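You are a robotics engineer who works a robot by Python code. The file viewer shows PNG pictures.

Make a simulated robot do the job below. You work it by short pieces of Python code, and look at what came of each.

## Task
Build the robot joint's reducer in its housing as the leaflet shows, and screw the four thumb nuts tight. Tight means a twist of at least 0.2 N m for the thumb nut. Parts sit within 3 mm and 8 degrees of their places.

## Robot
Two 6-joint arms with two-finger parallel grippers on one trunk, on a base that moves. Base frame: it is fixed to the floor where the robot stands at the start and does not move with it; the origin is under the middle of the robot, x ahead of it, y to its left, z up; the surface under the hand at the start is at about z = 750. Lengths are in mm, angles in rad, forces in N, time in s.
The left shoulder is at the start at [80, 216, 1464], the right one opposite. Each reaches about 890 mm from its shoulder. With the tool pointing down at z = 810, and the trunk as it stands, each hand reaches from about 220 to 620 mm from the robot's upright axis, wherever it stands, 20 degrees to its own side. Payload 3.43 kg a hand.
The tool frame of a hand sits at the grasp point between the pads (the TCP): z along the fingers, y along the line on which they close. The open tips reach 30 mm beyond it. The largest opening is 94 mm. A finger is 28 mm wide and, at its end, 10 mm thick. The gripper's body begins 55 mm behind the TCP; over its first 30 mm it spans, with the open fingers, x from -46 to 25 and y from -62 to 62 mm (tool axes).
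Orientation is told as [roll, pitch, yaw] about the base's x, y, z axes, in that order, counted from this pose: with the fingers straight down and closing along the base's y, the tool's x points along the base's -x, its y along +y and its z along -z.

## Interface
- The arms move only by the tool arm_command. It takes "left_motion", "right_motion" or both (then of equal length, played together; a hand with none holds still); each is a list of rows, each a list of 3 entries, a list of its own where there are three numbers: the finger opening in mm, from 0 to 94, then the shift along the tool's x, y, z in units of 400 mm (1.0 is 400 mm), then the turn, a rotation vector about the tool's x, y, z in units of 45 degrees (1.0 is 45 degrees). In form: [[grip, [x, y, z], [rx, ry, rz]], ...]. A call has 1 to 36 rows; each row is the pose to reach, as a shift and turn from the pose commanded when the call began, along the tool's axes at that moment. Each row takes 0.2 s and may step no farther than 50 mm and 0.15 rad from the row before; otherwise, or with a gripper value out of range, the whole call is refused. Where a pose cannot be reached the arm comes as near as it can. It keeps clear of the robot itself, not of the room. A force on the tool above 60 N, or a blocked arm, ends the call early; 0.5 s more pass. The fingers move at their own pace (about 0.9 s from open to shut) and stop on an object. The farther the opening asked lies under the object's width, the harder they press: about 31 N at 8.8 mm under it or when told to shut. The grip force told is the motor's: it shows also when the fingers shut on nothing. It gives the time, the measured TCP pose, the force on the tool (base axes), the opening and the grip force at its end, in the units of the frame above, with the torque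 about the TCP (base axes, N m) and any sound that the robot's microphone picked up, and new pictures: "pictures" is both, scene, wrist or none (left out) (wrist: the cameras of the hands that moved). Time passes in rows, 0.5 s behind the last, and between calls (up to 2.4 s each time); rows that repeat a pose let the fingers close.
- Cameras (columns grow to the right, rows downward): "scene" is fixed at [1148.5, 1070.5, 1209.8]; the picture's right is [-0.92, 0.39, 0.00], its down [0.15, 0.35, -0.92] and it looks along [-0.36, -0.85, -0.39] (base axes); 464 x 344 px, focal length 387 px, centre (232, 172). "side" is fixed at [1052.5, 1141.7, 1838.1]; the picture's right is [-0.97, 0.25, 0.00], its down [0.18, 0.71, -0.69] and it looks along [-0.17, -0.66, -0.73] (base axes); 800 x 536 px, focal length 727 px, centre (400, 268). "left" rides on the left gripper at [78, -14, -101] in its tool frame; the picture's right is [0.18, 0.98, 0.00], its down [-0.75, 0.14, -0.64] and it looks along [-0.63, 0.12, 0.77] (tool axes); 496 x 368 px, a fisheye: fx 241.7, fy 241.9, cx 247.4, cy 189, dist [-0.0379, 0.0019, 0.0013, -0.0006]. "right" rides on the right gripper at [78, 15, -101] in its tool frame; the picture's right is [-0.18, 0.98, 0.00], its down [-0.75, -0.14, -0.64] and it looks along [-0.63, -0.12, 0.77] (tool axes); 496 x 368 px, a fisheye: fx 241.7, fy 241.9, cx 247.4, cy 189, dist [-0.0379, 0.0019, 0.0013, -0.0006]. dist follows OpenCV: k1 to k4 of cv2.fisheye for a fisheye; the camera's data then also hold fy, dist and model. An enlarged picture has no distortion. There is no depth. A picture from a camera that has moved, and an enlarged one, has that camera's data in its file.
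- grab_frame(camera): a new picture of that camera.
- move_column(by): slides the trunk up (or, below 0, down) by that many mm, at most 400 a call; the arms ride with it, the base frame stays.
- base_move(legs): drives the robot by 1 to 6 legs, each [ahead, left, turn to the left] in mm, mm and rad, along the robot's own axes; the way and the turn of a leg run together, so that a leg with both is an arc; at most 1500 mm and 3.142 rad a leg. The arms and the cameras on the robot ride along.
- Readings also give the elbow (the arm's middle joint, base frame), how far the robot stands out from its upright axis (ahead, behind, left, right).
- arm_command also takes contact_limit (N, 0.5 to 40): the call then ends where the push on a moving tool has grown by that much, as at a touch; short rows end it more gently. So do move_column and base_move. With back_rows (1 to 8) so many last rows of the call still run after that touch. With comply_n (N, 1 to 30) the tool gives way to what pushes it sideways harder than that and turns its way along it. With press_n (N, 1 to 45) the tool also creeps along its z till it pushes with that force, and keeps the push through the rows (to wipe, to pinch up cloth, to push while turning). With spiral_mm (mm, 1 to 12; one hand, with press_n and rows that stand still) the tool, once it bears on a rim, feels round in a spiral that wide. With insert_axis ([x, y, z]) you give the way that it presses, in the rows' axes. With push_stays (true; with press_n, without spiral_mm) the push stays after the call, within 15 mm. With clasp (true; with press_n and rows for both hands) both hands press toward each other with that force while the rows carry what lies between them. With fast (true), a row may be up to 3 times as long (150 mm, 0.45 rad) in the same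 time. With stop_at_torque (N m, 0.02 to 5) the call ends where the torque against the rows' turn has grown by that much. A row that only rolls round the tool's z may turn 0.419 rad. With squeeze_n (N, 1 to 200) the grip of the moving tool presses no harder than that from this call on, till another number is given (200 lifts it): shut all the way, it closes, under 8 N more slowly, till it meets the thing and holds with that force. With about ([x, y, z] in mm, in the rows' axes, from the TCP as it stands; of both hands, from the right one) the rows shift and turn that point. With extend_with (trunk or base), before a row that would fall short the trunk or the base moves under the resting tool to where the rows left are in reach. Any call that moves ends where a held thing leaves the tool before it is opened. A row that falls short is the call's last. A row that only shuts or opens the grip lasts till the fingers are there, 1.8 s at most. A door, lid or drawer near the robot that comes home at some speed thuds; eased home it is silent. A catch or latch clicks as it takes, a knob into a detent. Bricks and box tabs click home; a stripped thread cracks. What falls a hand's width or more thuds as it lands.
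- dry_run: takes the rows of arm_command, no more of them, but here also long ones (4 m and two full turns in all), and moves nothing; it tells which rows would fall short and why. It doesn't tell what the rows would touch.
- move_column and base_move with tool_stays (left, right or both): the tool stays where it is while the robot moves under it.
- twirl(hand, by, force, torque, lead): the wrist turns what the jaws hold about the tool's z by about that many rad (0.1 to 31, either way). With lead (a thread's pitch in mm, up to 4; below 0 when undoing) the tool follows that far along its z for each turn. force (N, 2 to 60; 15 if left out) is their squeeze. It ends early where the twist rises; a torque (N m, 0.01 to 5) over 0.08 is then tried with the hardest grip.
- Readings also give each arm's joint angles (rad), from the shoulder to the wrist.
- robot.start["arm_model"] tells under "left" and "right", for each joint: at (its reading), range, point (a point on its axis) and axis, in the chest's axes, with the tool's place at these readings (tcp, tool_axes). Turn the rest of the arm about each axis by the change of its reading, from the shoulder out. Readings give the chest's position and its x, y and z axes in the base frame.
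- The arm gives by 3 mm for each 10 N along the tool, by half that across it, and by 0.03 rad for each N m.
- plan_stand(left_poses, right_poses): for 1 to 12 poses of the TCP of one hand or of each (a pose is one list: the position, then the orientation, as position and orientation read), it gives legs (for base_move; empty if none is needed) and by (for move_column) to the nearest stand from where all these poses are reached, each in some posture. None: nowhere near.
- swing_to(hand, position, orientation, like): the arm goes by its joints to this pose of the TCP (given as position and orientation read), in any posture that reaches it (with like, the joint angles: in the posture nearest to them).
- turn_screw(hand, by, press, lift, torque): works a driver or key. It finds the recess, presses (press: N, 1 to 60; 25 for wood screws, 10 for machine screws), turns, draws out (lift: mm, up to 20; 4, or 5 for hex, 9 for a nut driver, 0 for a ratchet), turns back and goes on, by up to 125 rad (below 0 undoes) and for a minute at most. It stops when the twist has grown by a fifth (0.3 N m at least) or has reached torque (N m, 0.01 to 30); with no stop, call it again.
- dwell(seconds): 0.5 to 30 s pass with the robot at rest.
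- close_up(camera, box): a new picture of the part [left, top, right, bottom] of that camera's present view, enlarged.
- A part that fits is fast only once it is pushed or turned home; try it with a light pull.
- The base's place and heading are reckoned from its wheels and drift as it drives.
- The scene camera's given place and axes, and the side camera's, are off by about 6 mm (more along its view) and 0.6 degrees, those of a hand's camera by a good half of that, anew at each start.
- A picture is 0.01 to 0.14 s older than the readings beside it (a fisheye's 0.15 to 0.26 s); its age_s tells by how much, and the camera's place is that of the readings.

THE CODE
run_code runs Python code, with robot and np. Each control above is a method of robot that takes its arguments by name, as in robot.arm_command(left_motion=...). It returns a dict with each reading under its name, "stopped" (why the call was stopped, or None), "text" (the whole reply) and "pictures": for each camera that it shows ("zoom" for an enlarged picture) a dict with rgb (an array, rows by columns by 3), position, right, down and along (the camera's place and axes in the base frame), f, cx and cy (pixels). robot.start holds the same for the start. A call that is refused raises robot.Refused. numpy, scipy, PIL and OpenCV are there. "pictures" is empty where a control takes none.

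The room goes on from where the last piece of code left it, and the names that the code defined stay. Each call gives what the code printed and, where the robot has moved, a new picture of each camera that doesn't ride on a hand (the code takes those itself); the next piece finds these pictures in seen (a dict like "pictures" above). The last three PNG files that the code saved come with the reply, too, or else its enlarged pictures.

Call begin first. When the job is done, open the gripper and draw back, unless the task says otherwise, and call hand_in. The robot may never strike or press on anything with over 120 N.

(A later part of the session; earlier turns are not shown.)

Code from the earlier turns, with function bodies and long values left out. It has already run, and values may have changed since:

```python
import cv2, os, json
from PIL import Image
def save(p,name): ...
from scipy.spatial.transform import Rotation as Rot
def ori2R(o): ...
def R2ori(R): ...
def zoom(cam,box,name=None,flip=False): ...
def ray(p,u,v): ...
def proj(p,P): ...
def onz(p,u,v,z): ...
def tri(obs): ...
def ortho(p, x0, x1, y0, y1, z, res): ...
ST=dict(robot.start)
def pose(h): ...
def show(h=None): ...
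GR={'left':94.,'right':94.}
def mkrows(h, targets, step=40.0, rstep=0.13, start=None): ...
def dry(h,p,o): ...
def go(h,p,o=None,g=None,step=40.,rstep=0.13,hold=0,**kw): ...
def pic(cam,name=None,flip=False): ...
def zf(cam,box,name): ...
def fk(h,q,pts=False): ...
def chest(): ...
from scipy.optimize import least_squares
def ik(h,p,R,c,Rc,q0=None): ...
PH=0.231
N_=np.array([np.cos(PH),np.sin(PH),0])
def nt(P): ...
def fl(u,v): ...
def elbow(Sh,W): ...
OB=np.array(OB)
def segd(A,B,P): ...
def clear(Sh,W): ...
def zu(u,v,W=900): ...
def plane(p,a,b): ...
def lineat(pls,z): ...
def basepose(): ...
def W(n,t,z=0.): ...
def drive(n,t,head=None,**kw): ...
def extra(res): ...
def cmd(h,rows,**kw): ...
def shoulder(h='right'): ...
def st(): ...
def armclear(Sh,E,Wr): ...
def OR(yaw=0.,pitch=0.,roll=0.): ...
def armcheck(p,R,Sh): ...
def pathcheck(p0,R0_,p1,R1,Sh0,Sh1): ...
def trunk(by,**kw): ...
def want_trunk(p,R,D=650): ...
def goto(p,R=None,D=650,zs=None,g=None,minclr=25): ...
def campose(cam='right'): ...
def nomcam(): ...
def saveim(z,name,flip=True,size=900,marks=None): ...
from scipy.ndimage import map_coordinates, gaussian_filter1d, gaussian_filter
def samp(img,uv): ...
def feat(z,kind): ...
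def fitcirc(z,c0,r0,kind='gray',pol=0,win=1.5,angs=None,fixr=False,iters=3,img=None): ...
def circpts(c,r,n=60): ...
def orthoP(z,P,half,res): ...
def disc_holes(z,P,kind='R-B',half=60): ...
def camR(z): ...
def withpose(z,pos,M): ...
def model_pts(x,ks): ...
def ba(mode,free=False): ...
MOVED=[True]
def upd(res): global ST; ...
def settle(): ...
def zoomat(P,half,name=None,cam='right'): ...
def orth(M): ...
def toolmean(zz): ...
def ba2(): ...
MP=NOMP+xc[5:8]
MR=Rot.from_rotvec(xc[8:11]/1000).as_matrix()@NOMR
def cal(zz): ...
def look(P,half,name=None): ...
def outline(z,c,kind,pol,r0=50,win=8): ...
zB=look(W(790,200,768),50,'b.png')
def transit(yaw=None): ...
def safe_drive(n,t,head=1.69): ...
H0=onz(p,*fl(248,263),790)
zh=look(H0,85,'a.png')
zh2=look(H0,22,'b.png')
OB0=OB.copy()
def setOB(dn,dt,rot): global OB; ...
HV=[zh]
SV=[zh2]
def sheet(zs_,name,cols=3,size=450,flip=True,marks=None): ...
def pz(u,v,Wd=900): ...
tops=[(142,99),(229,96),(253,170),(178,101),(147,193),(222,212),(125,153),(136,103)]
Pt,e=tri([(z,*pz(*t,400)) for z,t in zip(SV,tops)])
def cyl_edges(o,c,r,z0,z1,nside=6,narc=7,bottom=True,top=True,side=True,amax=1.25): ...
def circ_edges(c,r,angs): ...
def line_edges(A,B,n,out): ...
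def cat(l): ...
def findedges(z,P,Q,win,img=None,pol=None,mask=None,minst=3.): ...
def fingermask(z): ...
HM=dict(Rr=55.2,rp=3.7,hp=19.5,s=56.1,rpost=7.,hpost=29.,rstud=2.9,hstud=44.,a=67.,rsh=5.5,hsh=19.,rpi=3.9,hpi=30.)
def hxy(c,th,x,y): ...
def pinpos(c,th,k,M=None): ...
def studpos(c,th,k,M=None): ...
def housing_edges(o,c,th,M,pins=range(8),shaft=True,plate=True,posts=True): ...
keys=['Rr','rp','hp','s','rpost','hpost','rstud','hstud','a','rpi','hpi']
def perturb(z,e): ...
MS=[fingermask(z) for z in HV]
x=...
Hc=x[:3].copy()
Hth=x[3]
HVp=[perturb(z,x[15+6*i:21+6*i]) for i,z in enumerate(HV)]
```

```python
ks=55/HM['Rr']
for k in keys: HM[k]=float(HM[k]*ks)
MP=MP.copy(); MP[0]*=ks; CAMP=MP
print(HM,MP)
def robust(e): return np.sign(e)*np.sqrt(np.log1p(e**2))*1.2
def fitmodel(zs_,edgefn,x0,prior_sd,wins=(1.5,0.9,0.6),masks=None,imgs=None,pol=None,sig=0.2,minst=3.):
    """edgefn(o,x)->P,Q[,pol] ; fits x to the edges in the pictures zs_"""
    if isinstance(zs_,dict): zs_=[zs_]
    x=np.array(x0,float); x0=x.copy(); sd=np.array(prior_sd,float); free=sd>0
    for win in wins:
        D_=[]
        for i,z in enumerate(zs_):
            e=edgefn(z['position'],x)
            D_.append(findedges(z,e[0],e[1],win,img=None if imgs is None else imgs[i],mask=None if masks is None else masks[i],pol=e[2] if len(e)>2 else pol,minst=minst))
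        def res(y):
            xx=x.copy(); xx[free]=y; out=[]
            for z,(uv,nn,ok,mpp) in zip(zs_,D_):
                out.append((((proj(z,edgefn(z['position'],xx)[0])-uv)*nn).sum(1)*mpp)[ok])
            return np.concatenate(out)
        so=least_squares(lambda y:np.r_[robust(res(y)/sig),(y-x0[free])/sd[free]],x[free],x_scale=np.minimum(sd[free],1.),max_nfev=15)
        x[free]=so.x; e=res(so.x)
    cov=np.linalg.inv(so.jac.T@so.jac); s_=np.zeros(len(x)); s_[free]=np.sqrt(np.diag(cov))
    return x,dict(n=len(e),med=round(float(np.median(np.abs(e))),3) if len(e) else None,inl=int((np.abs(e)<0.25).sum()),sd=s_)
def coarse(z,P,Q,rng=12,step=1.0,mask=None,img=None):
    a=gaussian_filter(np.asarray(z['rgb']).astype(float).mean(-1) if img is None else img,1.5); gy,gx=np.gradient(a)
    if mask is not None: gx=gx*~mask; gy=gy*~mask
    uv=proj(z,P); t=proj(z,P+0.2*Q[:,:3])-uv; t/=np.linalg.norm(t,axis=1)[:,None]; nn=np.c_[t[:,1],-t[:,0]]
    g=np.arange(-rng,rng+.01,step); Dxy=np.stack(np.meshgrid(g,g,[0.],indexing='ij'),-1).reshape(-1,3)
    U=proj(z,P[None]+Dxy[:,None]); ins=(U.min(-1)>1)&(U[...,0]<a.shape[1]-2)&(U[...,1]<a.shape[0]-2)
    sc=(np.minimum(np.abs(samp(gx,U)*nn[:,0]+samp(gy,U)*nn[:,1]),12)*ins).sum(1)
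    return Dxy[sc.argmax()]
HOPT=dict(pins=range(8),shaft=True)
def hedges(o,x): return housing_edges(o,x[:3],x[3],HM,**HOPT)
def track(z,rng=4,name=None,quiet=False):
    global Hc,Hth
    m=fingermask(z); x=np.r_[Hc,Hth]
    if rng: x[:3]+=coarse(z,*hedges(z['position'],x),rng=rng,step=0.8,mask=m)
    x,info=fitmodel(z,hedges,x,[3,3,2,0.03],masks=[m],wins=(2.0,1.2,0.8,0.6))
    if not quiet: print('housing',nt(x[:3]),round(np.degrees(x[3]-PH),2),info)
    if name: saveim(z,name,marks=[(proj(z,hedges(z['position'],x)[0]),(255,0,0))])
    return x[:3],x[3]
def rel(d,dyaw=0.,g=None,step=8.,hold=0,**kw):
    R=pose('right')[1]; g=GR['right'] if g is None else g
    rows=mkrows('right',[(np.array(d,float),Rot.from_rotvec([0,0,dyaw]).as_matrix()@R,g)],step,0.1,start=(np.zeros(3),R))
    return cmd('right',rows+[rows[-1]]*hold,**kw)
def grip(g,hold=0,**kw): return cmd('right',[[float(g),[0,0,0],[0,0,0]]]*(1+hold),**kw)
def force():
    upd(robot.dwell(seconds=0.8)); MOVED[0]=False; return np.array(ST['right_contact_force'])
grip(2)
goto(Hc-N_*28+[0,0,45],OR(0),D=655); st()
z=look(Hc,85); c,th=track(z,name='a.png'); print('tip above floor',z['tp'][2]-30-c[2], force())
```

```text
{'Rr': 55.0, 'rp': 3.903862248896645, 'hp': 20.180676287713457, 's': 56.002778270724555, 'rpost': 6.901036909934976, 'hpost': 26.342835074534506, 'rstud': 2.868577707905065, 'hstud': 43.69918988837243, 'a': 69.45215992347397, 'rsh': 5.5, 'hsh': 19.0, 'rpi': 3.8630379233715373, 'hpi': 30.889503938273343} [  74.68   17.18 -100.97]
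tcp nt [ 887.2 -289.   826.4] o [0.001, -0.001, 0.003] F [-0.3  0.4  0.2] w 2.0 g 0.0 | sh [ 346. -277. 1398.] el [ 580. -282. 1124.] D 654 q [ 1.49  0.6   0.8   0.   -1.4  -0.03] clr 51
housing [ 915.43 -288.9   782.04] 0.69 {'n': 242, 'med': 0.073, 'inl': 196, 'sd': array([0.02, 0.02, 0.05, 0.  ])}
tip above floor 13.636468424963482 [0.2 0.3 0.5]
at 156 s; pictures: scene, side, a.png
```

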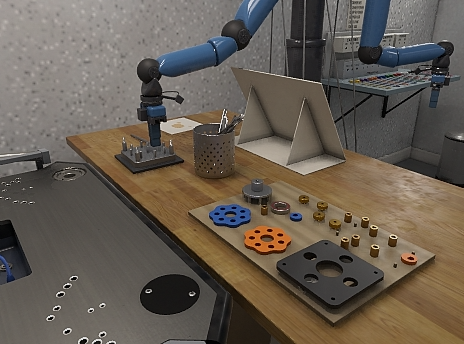

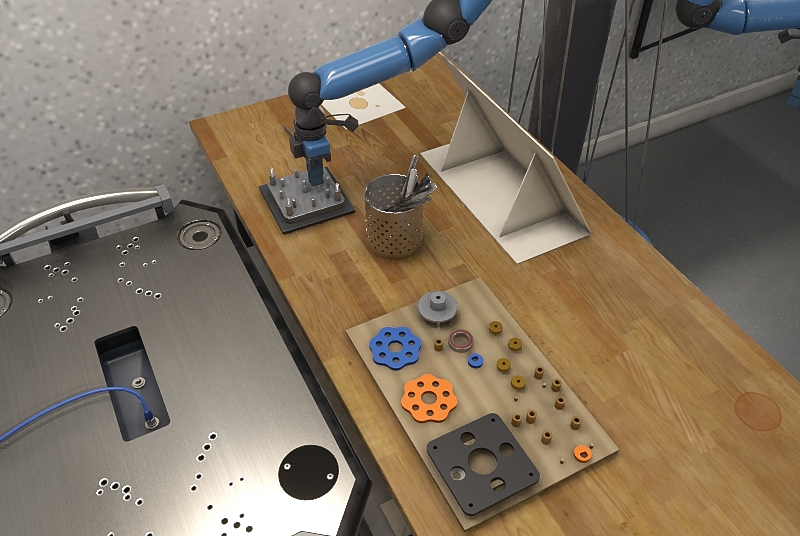

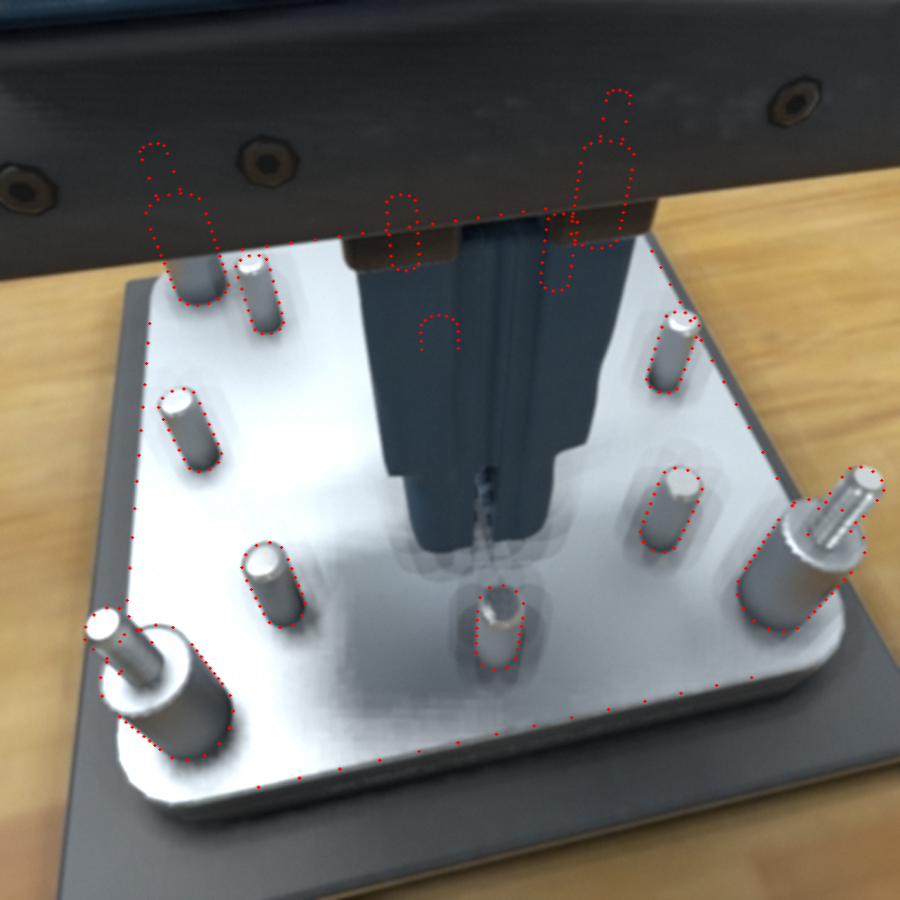

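```python
def toolrays(z):
    Hh,Ww=z['rgb'].shape[:2]; v,u=np.mgrid[:Hh,:Ww]
    d=np.stack([(u-z['cx'])/z['f'],(v-z['cy'])/z['f'],np.ones(u.shape)],-1); return d@MR.T
_fm=fingermask
def fingermask(z,color=True,w=None):
    d=toolrays(z); m=d[...,0]/d[...,2]<-1.02
    w=z.get('w',ST['right_width']) if w is None else w
    for s in(-1,1):
        for (z0,z1,th_,ins) in ((8,30.5,10.5,0.3),(-55,10,17,2.5)):
            pts=np.array([[x,s*y,zz] for x in(-15,15) for y in(w/2-ins,w/2+th_) for zz in(z0,z1)])
            q=(pts-MP)@MR; uv=np.c_[z['cx']+z['f']*q[:,0]/q[:,2],z['cy']+z['f']*q[:,1]/q[:,2]]
            mm=np.zeros(m.shape,'uint8'); cv2.fillConvexPoly(mm,cv2.convexHull(np.clip(uv,-5000,5000).astype('int32')),1); m|=mm>0
    return m|_fm(z) if color else m
rel([0,0,-9]); z=look(Hc,85); c,th=track(z); print('tip above floor',z['tp'][2]-30-c[2])
rel([0,0,-9],step=0.5,contact_limit=2.5); st()
F=force(); z=look(Hc,85); c,th=track(z); print('tip above floor',z['tp'][2]-30-c[2],F)
im=np.asarray(z['rgb']).copy(); im[fingermask(z,False)]//=2; saveim(dict(z,rgb=im),'a.png')
for i in range(3):
    rel([0,0,0.7]); F=force(); z=look(Hc,85); c,th=track(z,quiet=True); print('tip above floor',round(z['tp'][2]-30-c[2],2),F,nt(z['tp']-c))
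st()
```

```text
housing [ 915.4  -288.95  782.15] 0.7 {'n': 191, 'med': 0.072, 'inl': 161, 'sd': array([0.02, 0.02, 0.05, 0.  ])}
tip above floor 4.6036020958518975
  ! stopped in row 17 (right hand): the force on the tool changed by as much as was asked; the commanded pose now lies on the row's line, as far along as the tool got
tcp nt [ 887.92 -290.3   809.7 ] o [0.001, -0.003, 0.003] F [-0.1 -0.1  1.6] w 2.0 g 0.1 | sh [ 345. -277. 1398.] el [ 589. -279. 1128.] D 664 q [ 1.49  0.63  0.69  0.   -1.32 -0.03] clr 57
housing [ 915.76 -288.64  781.67] 0.7 {'n': 192, 'med': 0.067, 'inl': 158, 'sd': array([0.02, 0.02, 0.05, 0.  ])}
tip above floor -2.4085364131167353 [ 0.8 -0.2  0. ]
tip above floor -1.73 [-0.5  0.6 -0.4] [-27.88  -2.26  28.27]
tip above floor -1.1 [-0.3 -0.2  0. ] [-27.86  -2.25  28.9 ]
tip above floor -0.33 [-0.5  0.3 -0.1] [-27.79  -2.18  29.67]
tcp nt [ 887.11 -289.8   812.  ] o [0.001, -0.003, 0.003] F [-0.5  0.3 -0.1] w 2.0 g 0.1 | sh [ 346. -277. 1398.] el [ 585. -287. 1126.] D 662 q [ 1.49  0.62  0.71  0.   -1.33 -0.03] clr 54
at 165 s; pictures: scene, side, a.png
```

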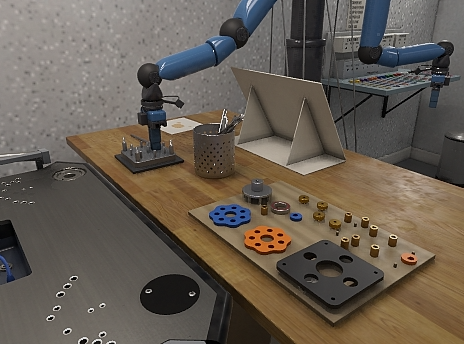

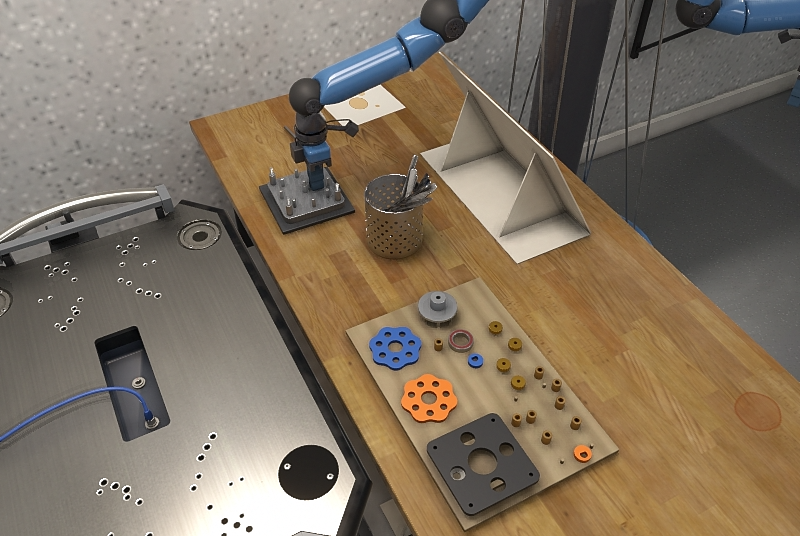

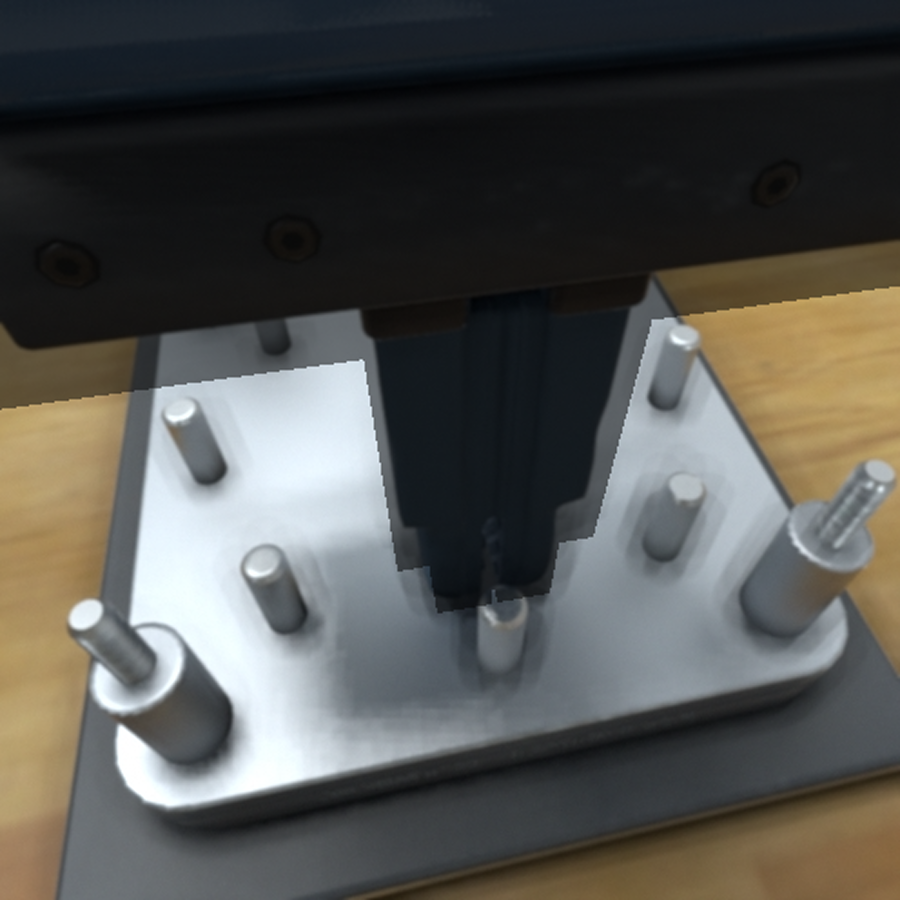

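```python
TIP=27.6
SVp=[perturb(z,x[15+6*i:21+6*i]) for i,z in enumerate(SV)]
Hc_old=x[:3].copy()
def shaft_edges(o,y):
    c=np.array([y[0],y[1],Hc_old[2]]); r,h,fd,fa=y[2:6]; l=[]
    d=o[:2]-c[:2]; a0=np.arctan2(d[1],d[0]); ha=np.arccos(3.8/5.8)
    nf=np.array([np.cos(fa),np.sin(fa),0]); tf=np.array([-nf[1],nf[0],0])
    P,Q=cyl_edges(o,c,r,c[2],c[2]+h-1,8,15,top=False,amax=1.45)
    keep=(Q[:,3:]@np.array([np.cos(FA0),np.sin(FA0),0]))<np.cos(ha)-0.05; l.append((P[keep],Q[keep]))
    if np.cos(a0-FA0)>0.15:
        l.append(line_edges(c+nf*fd-tf*3.5,c+nf*fd+tf*3.5,12,nf))
        l.append(line_edges(c+nf*fd-tf*3.8+[0,0,h],c+nf*fd-tf*2+[0,0,h],4,nf)); l.append(line_edges(c+nf*fd+tf*3.8+[0,0,h],c+nf*fd+tf*2+[0,0,h],4,nf))
    l.append(cyl_edges(o,c,3.9,c[2]+h+4,c[2]+31.08,4,7,bottom=False))
    return cat(l)
FA0=Hth-np.pi/2
y,info=fitmodel(SVp,shaft_edges,[Hc_old[0],Hc_old[1],5.8,19.5,4.0,FA0],[1,1,1,3,1,0.2],wins=(1.2,0.8,0.5,0.4))
print(y,np.degrees(y[5]-Hth),info)
sheet(SVp,'a.png',4,400,marks=[[(proj(z,shaft_edges(z['position'],y)[0]),(255,0,0))] for z in SVp])
rel([0,0,25]); transit(0); grip(40); st()
```

```text
[957.38 -72.58   5.96  21.25   4.18  -1.3 ] -88.36906157353532 {'n': 320, 'med': 0.089, 'inl': 296, 'sd': array([0.02, 0.02, 0.02, 0.19, 0.04, 0.01])}
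tcp nt [ 874.72 -288.33 1014.5 ] o [-0.001, 0.007, 0.002] F [-0.4 -0.1  0. ] w 40.2 g 0.1 | sh [ 345. -278. 1499.] el [ 556. -281. 1204.] D 600 q [ 1.48  0.52  1.22 -0.   -1.75 -0.02] clr 128
at 170 s; pictures: scene, side, a.png
```

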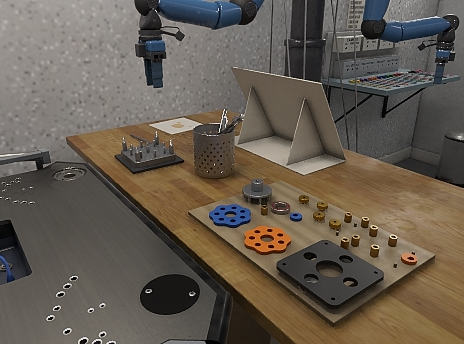

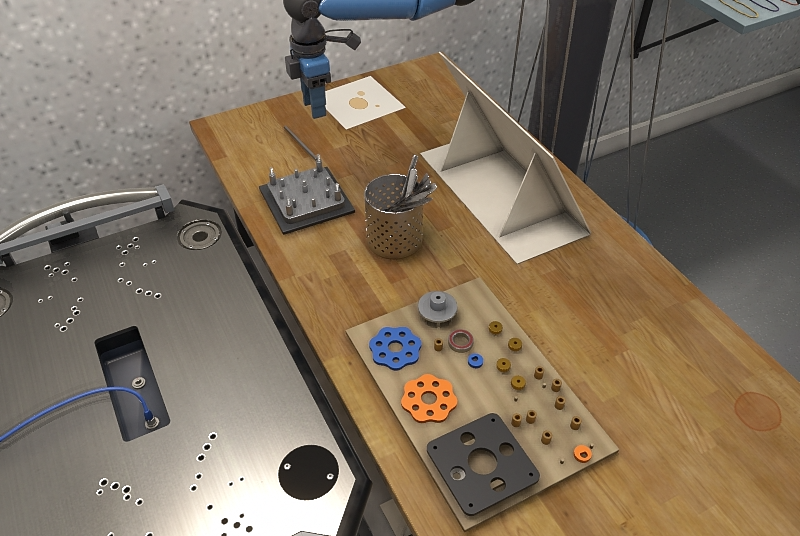

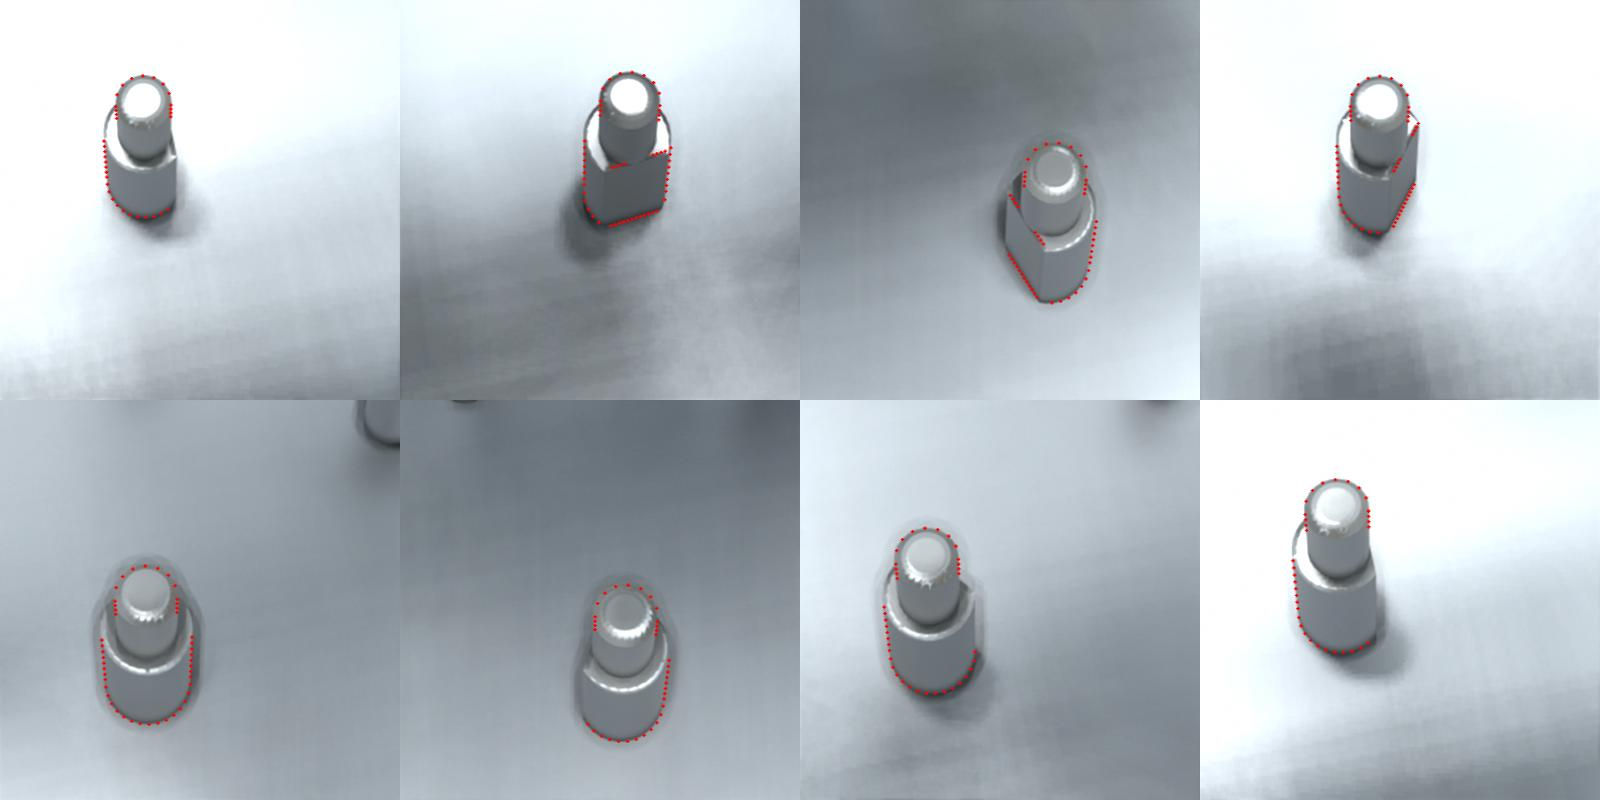

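```python
HM.update(rsh=5.95,hsh=20.5)
safe_drive(120,200)
goto(W(760,380,900),OR(0),D=600); st()
grip(94)
zb=look(W(735,400,770),110,'a.png')
ob=ortho(zb,*(W(735,400)[0]+np.array([-130,130])),*(W(735,400)[1]+np.array([-150,150])),783,0.3); Image.fromarray(ob).save('b.png')
```

```text
base [120.6 218.8] 1.696
tcp nt [761.78 378.03 900.3 ] o [0.002, 0.0, 0.0] F [0.1 0.6 0.2] w 40.2 g 0.1 | sh [ 343.  273. 1499.] el [ 453.  305. 1152.] D 584 q [ 1.22  0.22  1.32  0.   -1.54  0.24] clr 219
at 178 s; pictures: scene, side, a.png, b.png
```

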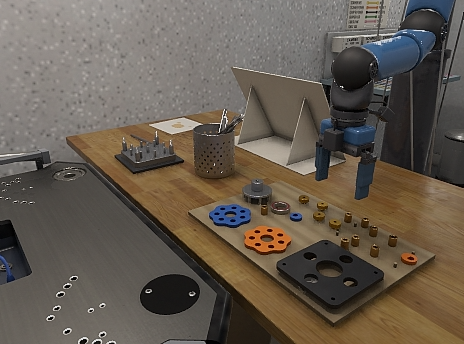

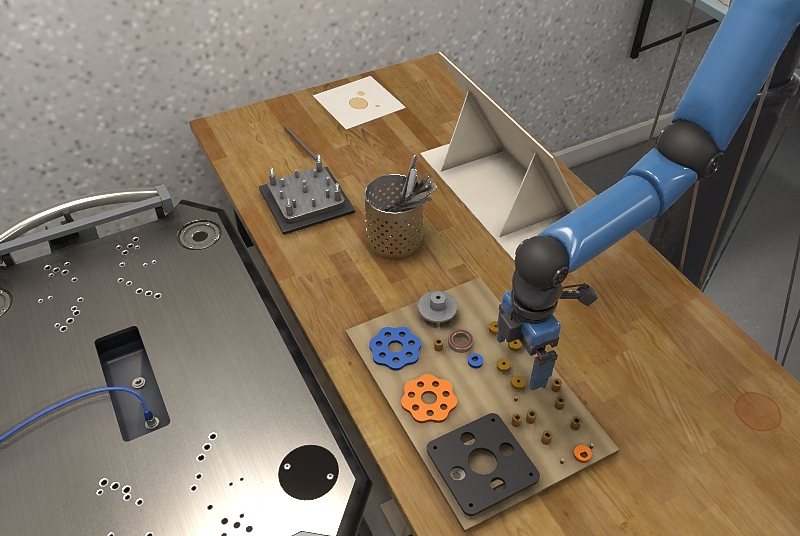

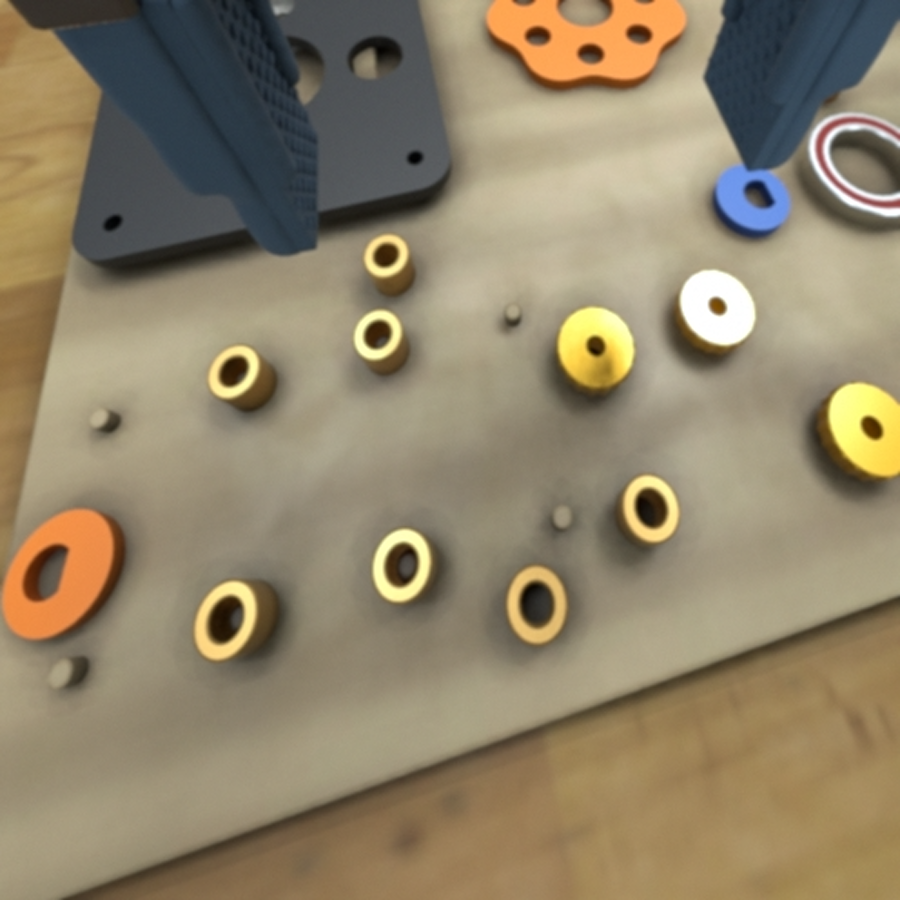

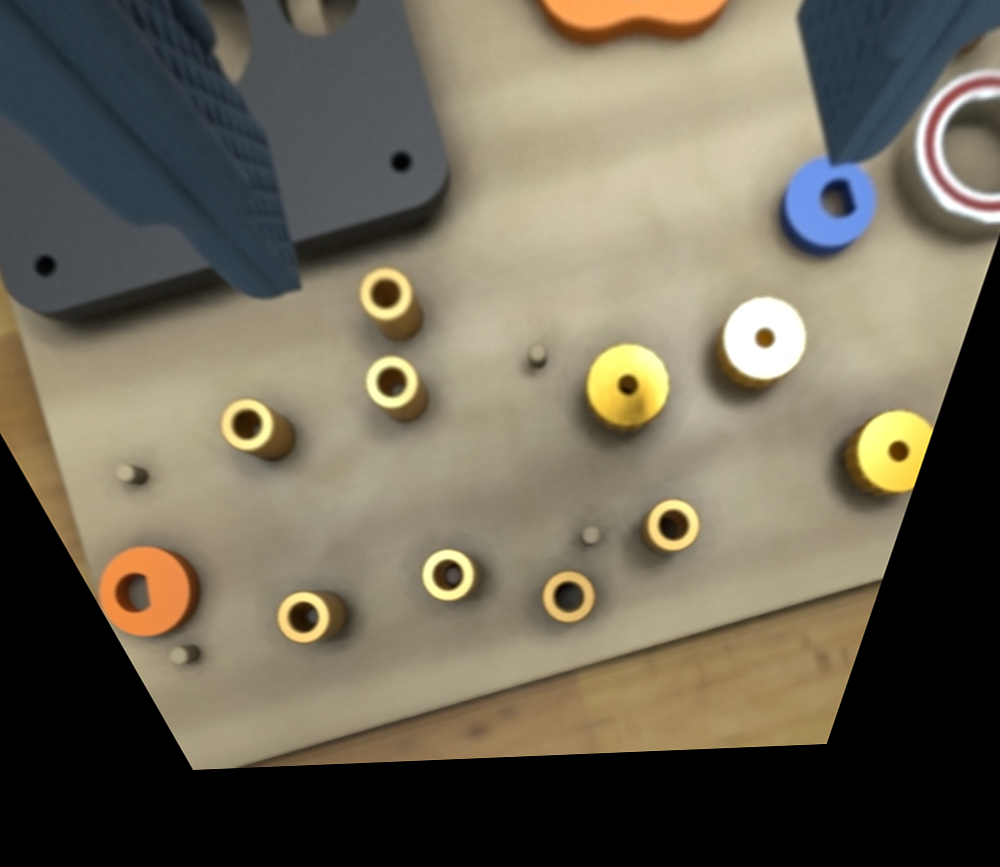

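```python
BZ=764.
PARTS={}
for i,a in enumerate([(387,256),(378,335),(235,372),(224,620),(403,566),(537,604),(650,510)]): PARTS['r%d'%i]=[onz(zb,*pz(*a),784),7.6,20]
for i,a in enumerate([(513,313),(102,420),(562,517),(64,673)]): PARTS['p%d'%i]=[onz(zb,*pz(*a),772),2.6,9]
for i,a in enumerate([(596,346),(717,306),(871,427)]): PARTS['n%d'%i]=[onz(zb,*pz(*a),780),12.5,17]
PARTS['co']=[onz(zb,*pz(60,572),772),14,8]; PARTS['cb']=[onz(zb,*pz(752,198),772),14,8]
PARTS['r7']=[onz(zB,*pz(263,32),784),7.6,20]; PARTS['br']=[onz(zB,*pz(253,372),774),22.5,10]
for k,v in PARTS.items(): print(k,nt(v[0]))
RM=dict(r=7.5,h=20.,b=4.4)
def roller_edges(o,x,M=None,bottom=True):
    M=M or RM; c=np.array(x[:3])
    l=[cyl_edges(o,c,M['r'],c[2],c[2]+M['h']-0.4,8,15,bottom=bottom,amax=1.4),circ_edges(c+[0,0,M['h']-0.2],M['b'],np.linspace(0,2*np.pi,30,endpoint=False))]
    return cat(l)
P2=PARTS['r2'][0]; RV=[]
for yw in (0,1.3,2.6,-1.2):
    goto(P2+[0,0,55],OR(yw),D=620); RV.append(look(P2-[0,0,10],20))
sheet(RV,'a.png',2,500)
```

```text
r0 [782.78 423.31 784.  ]
r1 [756.84 427.82 784.  ]
r2 [754.34 472.45 784.  ]
r3 [694.75 470.1  784.  ]
r4 [696.81 424.43 784.  ]
r5 [682.6  391.13 784.  ]
r6 [695.9  356.25 784.  ]
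p0 [759.02 382.98 772.  ]
p1 [751.69 516.99 772.  ]
p2 [699.69 379.77 772.  ]
p3 [692.44 514.01 772.  ]
n0 [741.04 358.78 780.  ]
n1 [745.5  315.18 780.  ]
n2 [702.87 283.47 780.  ]
co [714.31 520.33 772.  ]
cb [784.03 282.8  772.  ]
r7 [835.77 219.75 784.  ]
br [791.82 226.77 774.  ]
  ! right hand out of reach, approached as far as the arm can: row 8 (row 8: joint 6 at its end (1 is at the shoulder); short by 2.0 mm and 0.14 rad)
at 189 s; pictures: scene, side, a.png
```

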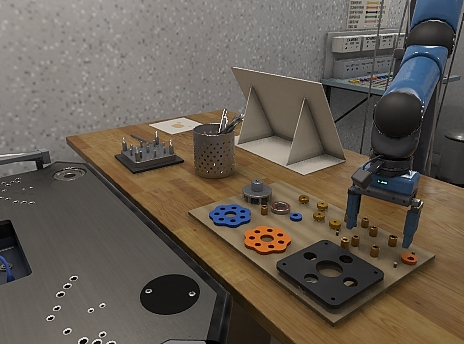

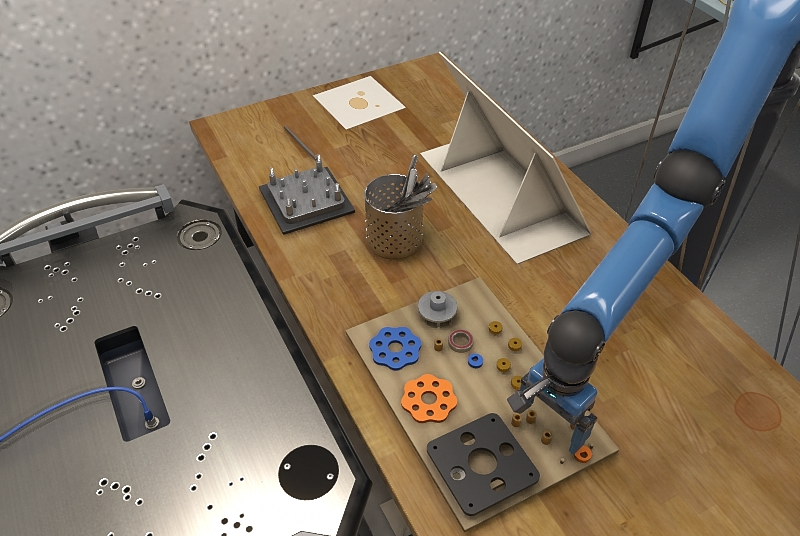

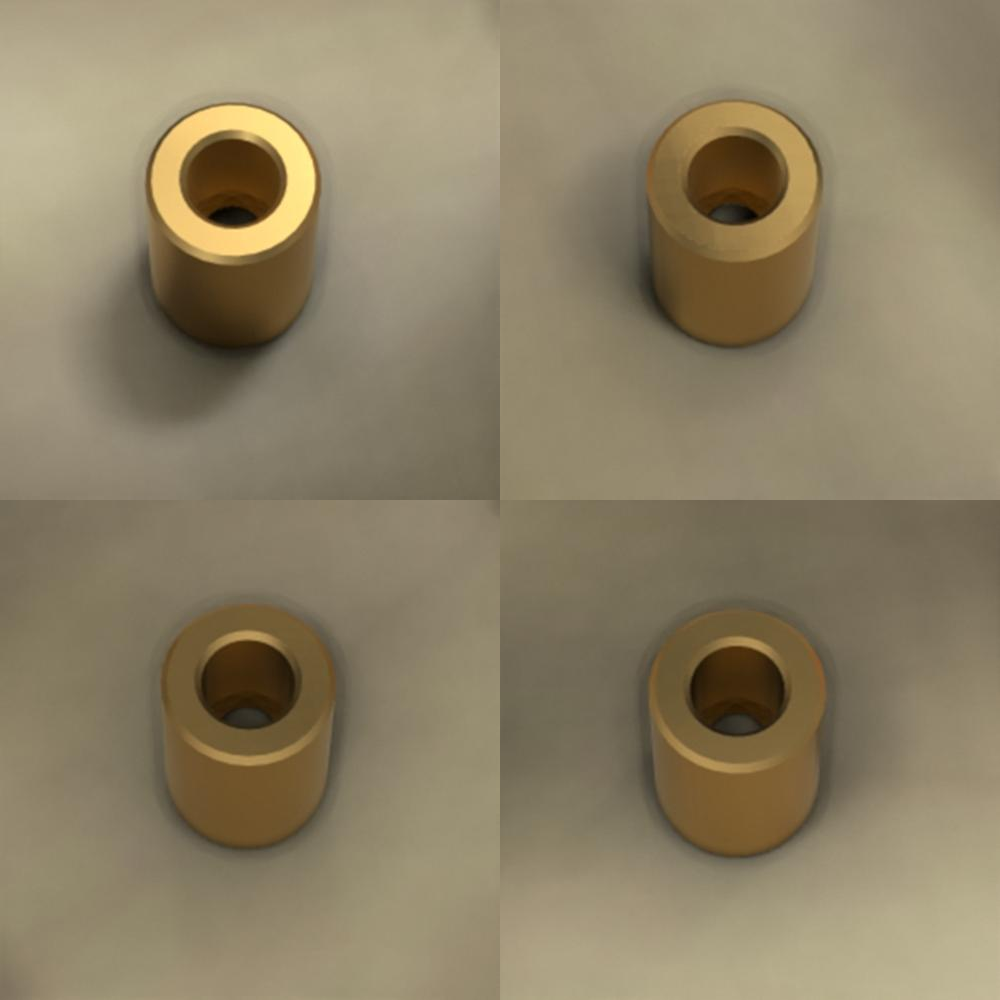

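```python
def yawof(R): 
    a=np.arctan2(-R[1,0],-R[0,0])-PH; return (a+np.pi)%(2*np.pi)-np.pi
def armdir():
    p=pose('right')[0]; d=nt(p-shoulder()); return np.arctan2(d[1],d[0])
def curyaw():  # unwrapped through joint 6
    a=armdir()-ST['right_joint angles'][6]; y=yawof(pose('right')[1]); return y+2*np.pi*round((a-y)/(2*np.pi))
def go(h,p,o=None,g=None,step=40.,rstep=0.14,hold=0,**kw):
    p0,Ra=pose(h); p=np.array(p,float)
    R=Ra if o is None else (o if np.ndim(o)==2 else ori2R(o))
    g=GR[h] if g is None else g
    if h=='right':
        y0=curyaw(); y1=yawof(R); ad=armdir()
        if abs(y1-y0)>np.pi and abs(abs(y1-y0)-2*np.pi)<0.3: y1=y0
        if abs(y1-y0)>2.6:
            go(h,(p+p0)/2,Rot.from_rotvec([0,0,(y1-y0)/2]).as_matrix()@Ra,g,step,rstep); p0,Ra=pose(h)
            if abs(y1-curyaw())>2.6: return go(h,p,R,g,step,rstep,hold,**kw)
    rows=mkrows(h,[(p,R,g)],step,rstep)
    assert len(rows)+hold<=36,len(rows)
    return cmd(h,rows+[rows[-1]]*hold,**kw)
def satimg(z):
    a=np.asarray(z['rgb']).astype(float); return 200*(a[...,0]-a[...,2])/(a[...,0]+a[...,2]+10)
def sil_edges(o,c,r,z0,z1,**k):
    P,Q=cyl_edges(o,c,r,z0,z1,8,15,amax=1.4,**k); return P,Q,-np.ones(len(P))
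fits=[]
for z in RV:
    c0=np.r_[P2[:2],BZ]; e=sil_edges(z['position'],c0,7.5,BZ,BZ+20); c0+=coarse(z,e[0],e[1],rng=4,step=.4,img=satimg(z))
    y,info=fitmodel(z,lambda o,y:sil_edges(o,y[:3],y[3],BZ+.5,BZ+y[4]),np.r_[c0,7.5,20],[3,3,0,1,3],imgs=[satimg(z)],minst=1.5,wins=(1.5,.8,.5))
    print(nt(y[:3]),y[3:],info); fits.append(y)
pts=[(z,*proj(z,y[:3]+[0,0,10])) for z,y in zip(RV,fits)]; Pm,e=tri(pts); print(nt(Pm),e)
sheet(RV,'a.png',2,500,marks=[[(proj(z,sil_edges(z['position'],y[:3],y[3],BZ+.5,BZ+y[4])[0]),(255,0,0)),(proj(z,circpts(y[:3]+[0,0,y[4]],4.3)),(0,255,0))] for z,y in zip(RV,fits)])
goto(P2+[0,0,55],OR(0),D=620); st()
```

```text
[754.48 473.62 764.  ] [ 7.89 19.64] {'n': 46, 'med': 0.022, 'inl': 46, 'sd': array([0.09, 0.03, 0.  , 0.05, 0.27])}
[753.82 473.46 764.  ] [ 7.92 19.62] {'n': 46, 'med': 0.017, 'inl': 46, 'sd': array([0.04, 0.08, 0.  , 0.04, 0.26])}
[753.62 472.62 764.  ] [ 7.89 19.94] {'n': 46, 'med': 0.029, 'inl': 45, 'sd': array([0.08, 0.05, 0.  , 0.05, 0.28])}
[754.18 472.36 764.  ] [ 7.9 19.8] {'n': 46, 'med': 0.025, 'inl': 45, 'sd': array([0.09, 0.05, 0.  , 0.05, 0.28])}
[754.01 472.97 774.32] [0.7570900032213219, 0.4384040255171308, 0.5274180375561606, 0.6573328167163419]
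tcp nt [755.07 473.5  839.  ] o [-0.001, 0.006, 0.0] F [-0.4 -0.7  0.1] w 94.0 g 0.1 | sh [ 342.  274. 1463.] el [ 479.  339. 1133.] D 622 q [ 1.02  0.33  1.07  0.   -1.41  0.45] clr 238
at 195 s; pictures: scene, side, a.png
```

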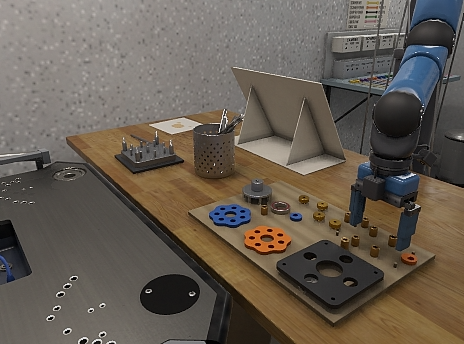

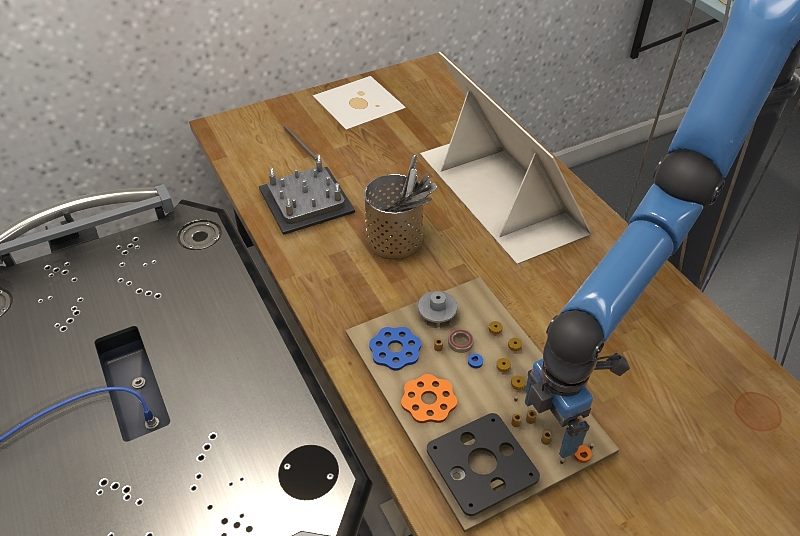

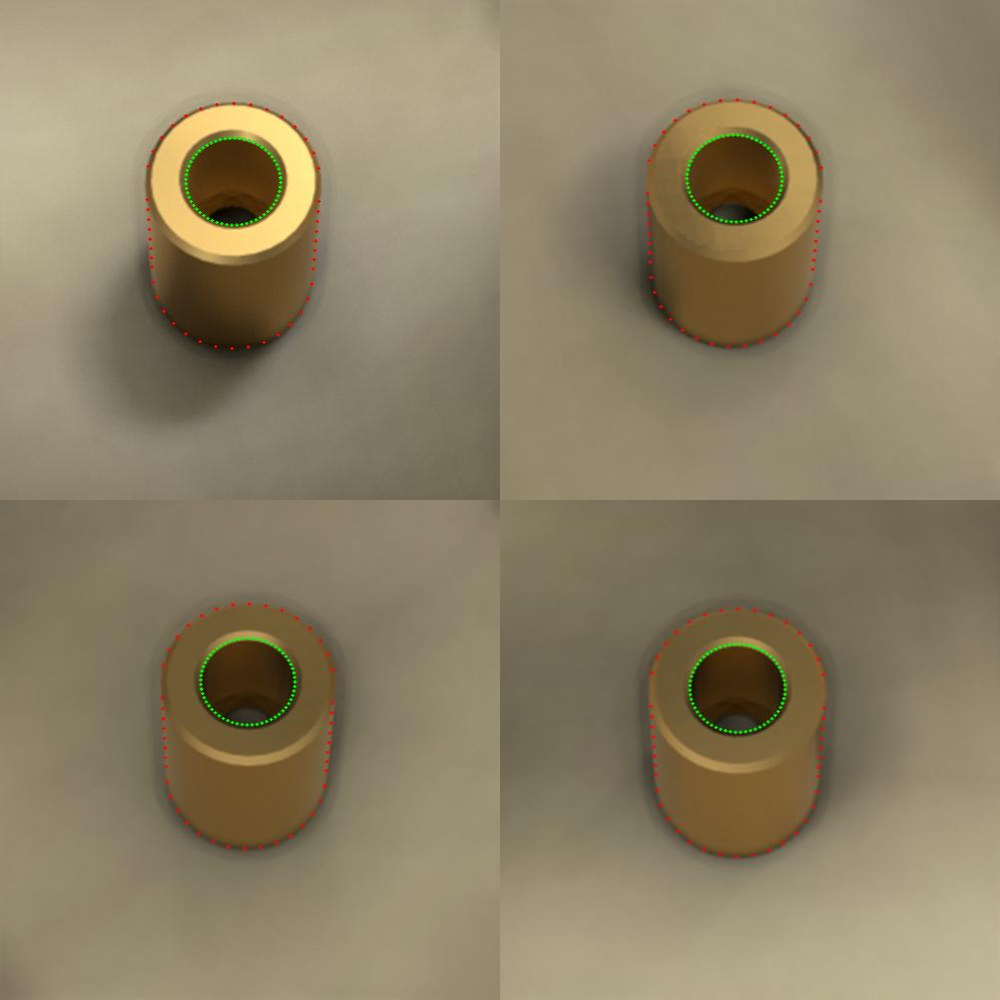

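```python
RM=dict(r=7.9,h=20.,b=4.3)
for k in PARTS:
    if k[0]=='r': PARTS[k][1]=8
def finger_gap(c,yaw,w,obst):
    u=np.array([np.cos(PH+yaw),np.sin(PH+yaw)]); v=np.array([-u[1],u[0]]); best=99
    for P,r in obst:
        d=P[:2]-c[:2]; a,b=abs(d@u),abs(d@v)
        dx=max(a-14,0); dy=max(b-(w/2+10.5),0)
        best=min(best,np.hypot(dx,dy)-r)
    return best
def best_yaw(name,w,tipz,pref=0.,need=5):
    ob=[(v[0],v[1]) for k,v in PARTS.items() if k!=name and v[2]>tipz-2]
    ys=np.linspace(-1.57,1.57,41); sc=[min(finger_gap(PARTS[name][0],y,w,ob),need)-0.5*abs(y-pref) for y in ys]
    y=ys[int(np.argmax(sc))]; return y,finger_gap(PARTS[name][0],y,w,ob)
def intool(z,P): return z['tR'].T@(np.array(P)-z['tp'])
def see_roller(c0,rng=5,zsd=0.0,name=None,held=False):
    z=look(np.array(c0)+[0,0,10],17 if held else 22); im=satimg(z); c0=np.array(c0,float)
    def ef(o,y):
        P,Q,pol=sil_edges(o,y[:3],RM['r'],y[2]+.5,y[2]+19.75)
        if held:
            a=np.linspace(0,2*np.pi,30,endpoint=False); P2_,Q2=circ_edges(y[:3]+[0,0,19.75],4.45,a)
            return np.vstack([P,P2_]),np.vstack([Q,Q2]),np.r_[pol,np.zeros(30)]
        return P,Q,pol
    if rng: e=ef(z['position'],c0); c0=c0+coarse(z,e[0],e[1],rng=rng,step=.5,img=im)
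    y,info=fitmodel(z,ef,c0,[3,3,zsd],imgs=[im],minst=1.5,wins=(1.5,.8,.5))
    if name: saveim(z,name,marks=[(proj(z,ef(z['position'],y)[0]),(255,0,0))])
    return z,y,info
yw,gap=best_yaw('r2',30,8); print(yw,gap)
goto(np.r_[P2[:2],BZ+TIP+26],OR(yw),D=620,g=30)
z,c,info=see_roller(np.r_[P2[:2],BZ]); d=c+[0,0,TIP+8]-z['tp']; print(d,info)
rel([d[0],d[1],0]); rel([0,0,d[2]],step=4,contact_limit=5)
z,c,info=see_roller(c,name='a.png'); print(intool(z,c),info)
grip(0,squeeze_n=15); st()
z,c,info=see_roller(c,rng=2,held=True,name='b.png'); print(intool(z,c),info,force())
```

```text
0.0 11.128582064527798
[ -0.     0.58 -19.6 ] {'n': 46, 'med': 0.061, 'inl': 45, 'sd': array([0.05, 0.04, 0.  ])}
[ 1.2   0.61 34.21] {'n': 46, 'med': 0.096, 'inl': 37, 'sd': array([0.05, 0.04, 0.  ])}
tcp nt [755.31 473.24 797.7 ] o [-0.004, -0.002, 0.001] F [ 0.1 -0.2  0.2] w 15.4 g 13.8 | sh [ 342.  273. 1440.] el [ 484.  343. 1112.] D 634 q [ 1.01  0.35  1.   -0.01 -1.34  0.45] clr 234
[ 1.1   0.65 34.16] {'n': 59, 'med': 0.174, 'inl': 44, 'sd': array([0.05, 0.05, 0.  ])} [0.6 0.1 0.1]
at 202 s; pictures: scene, side, a.png, b.png
```

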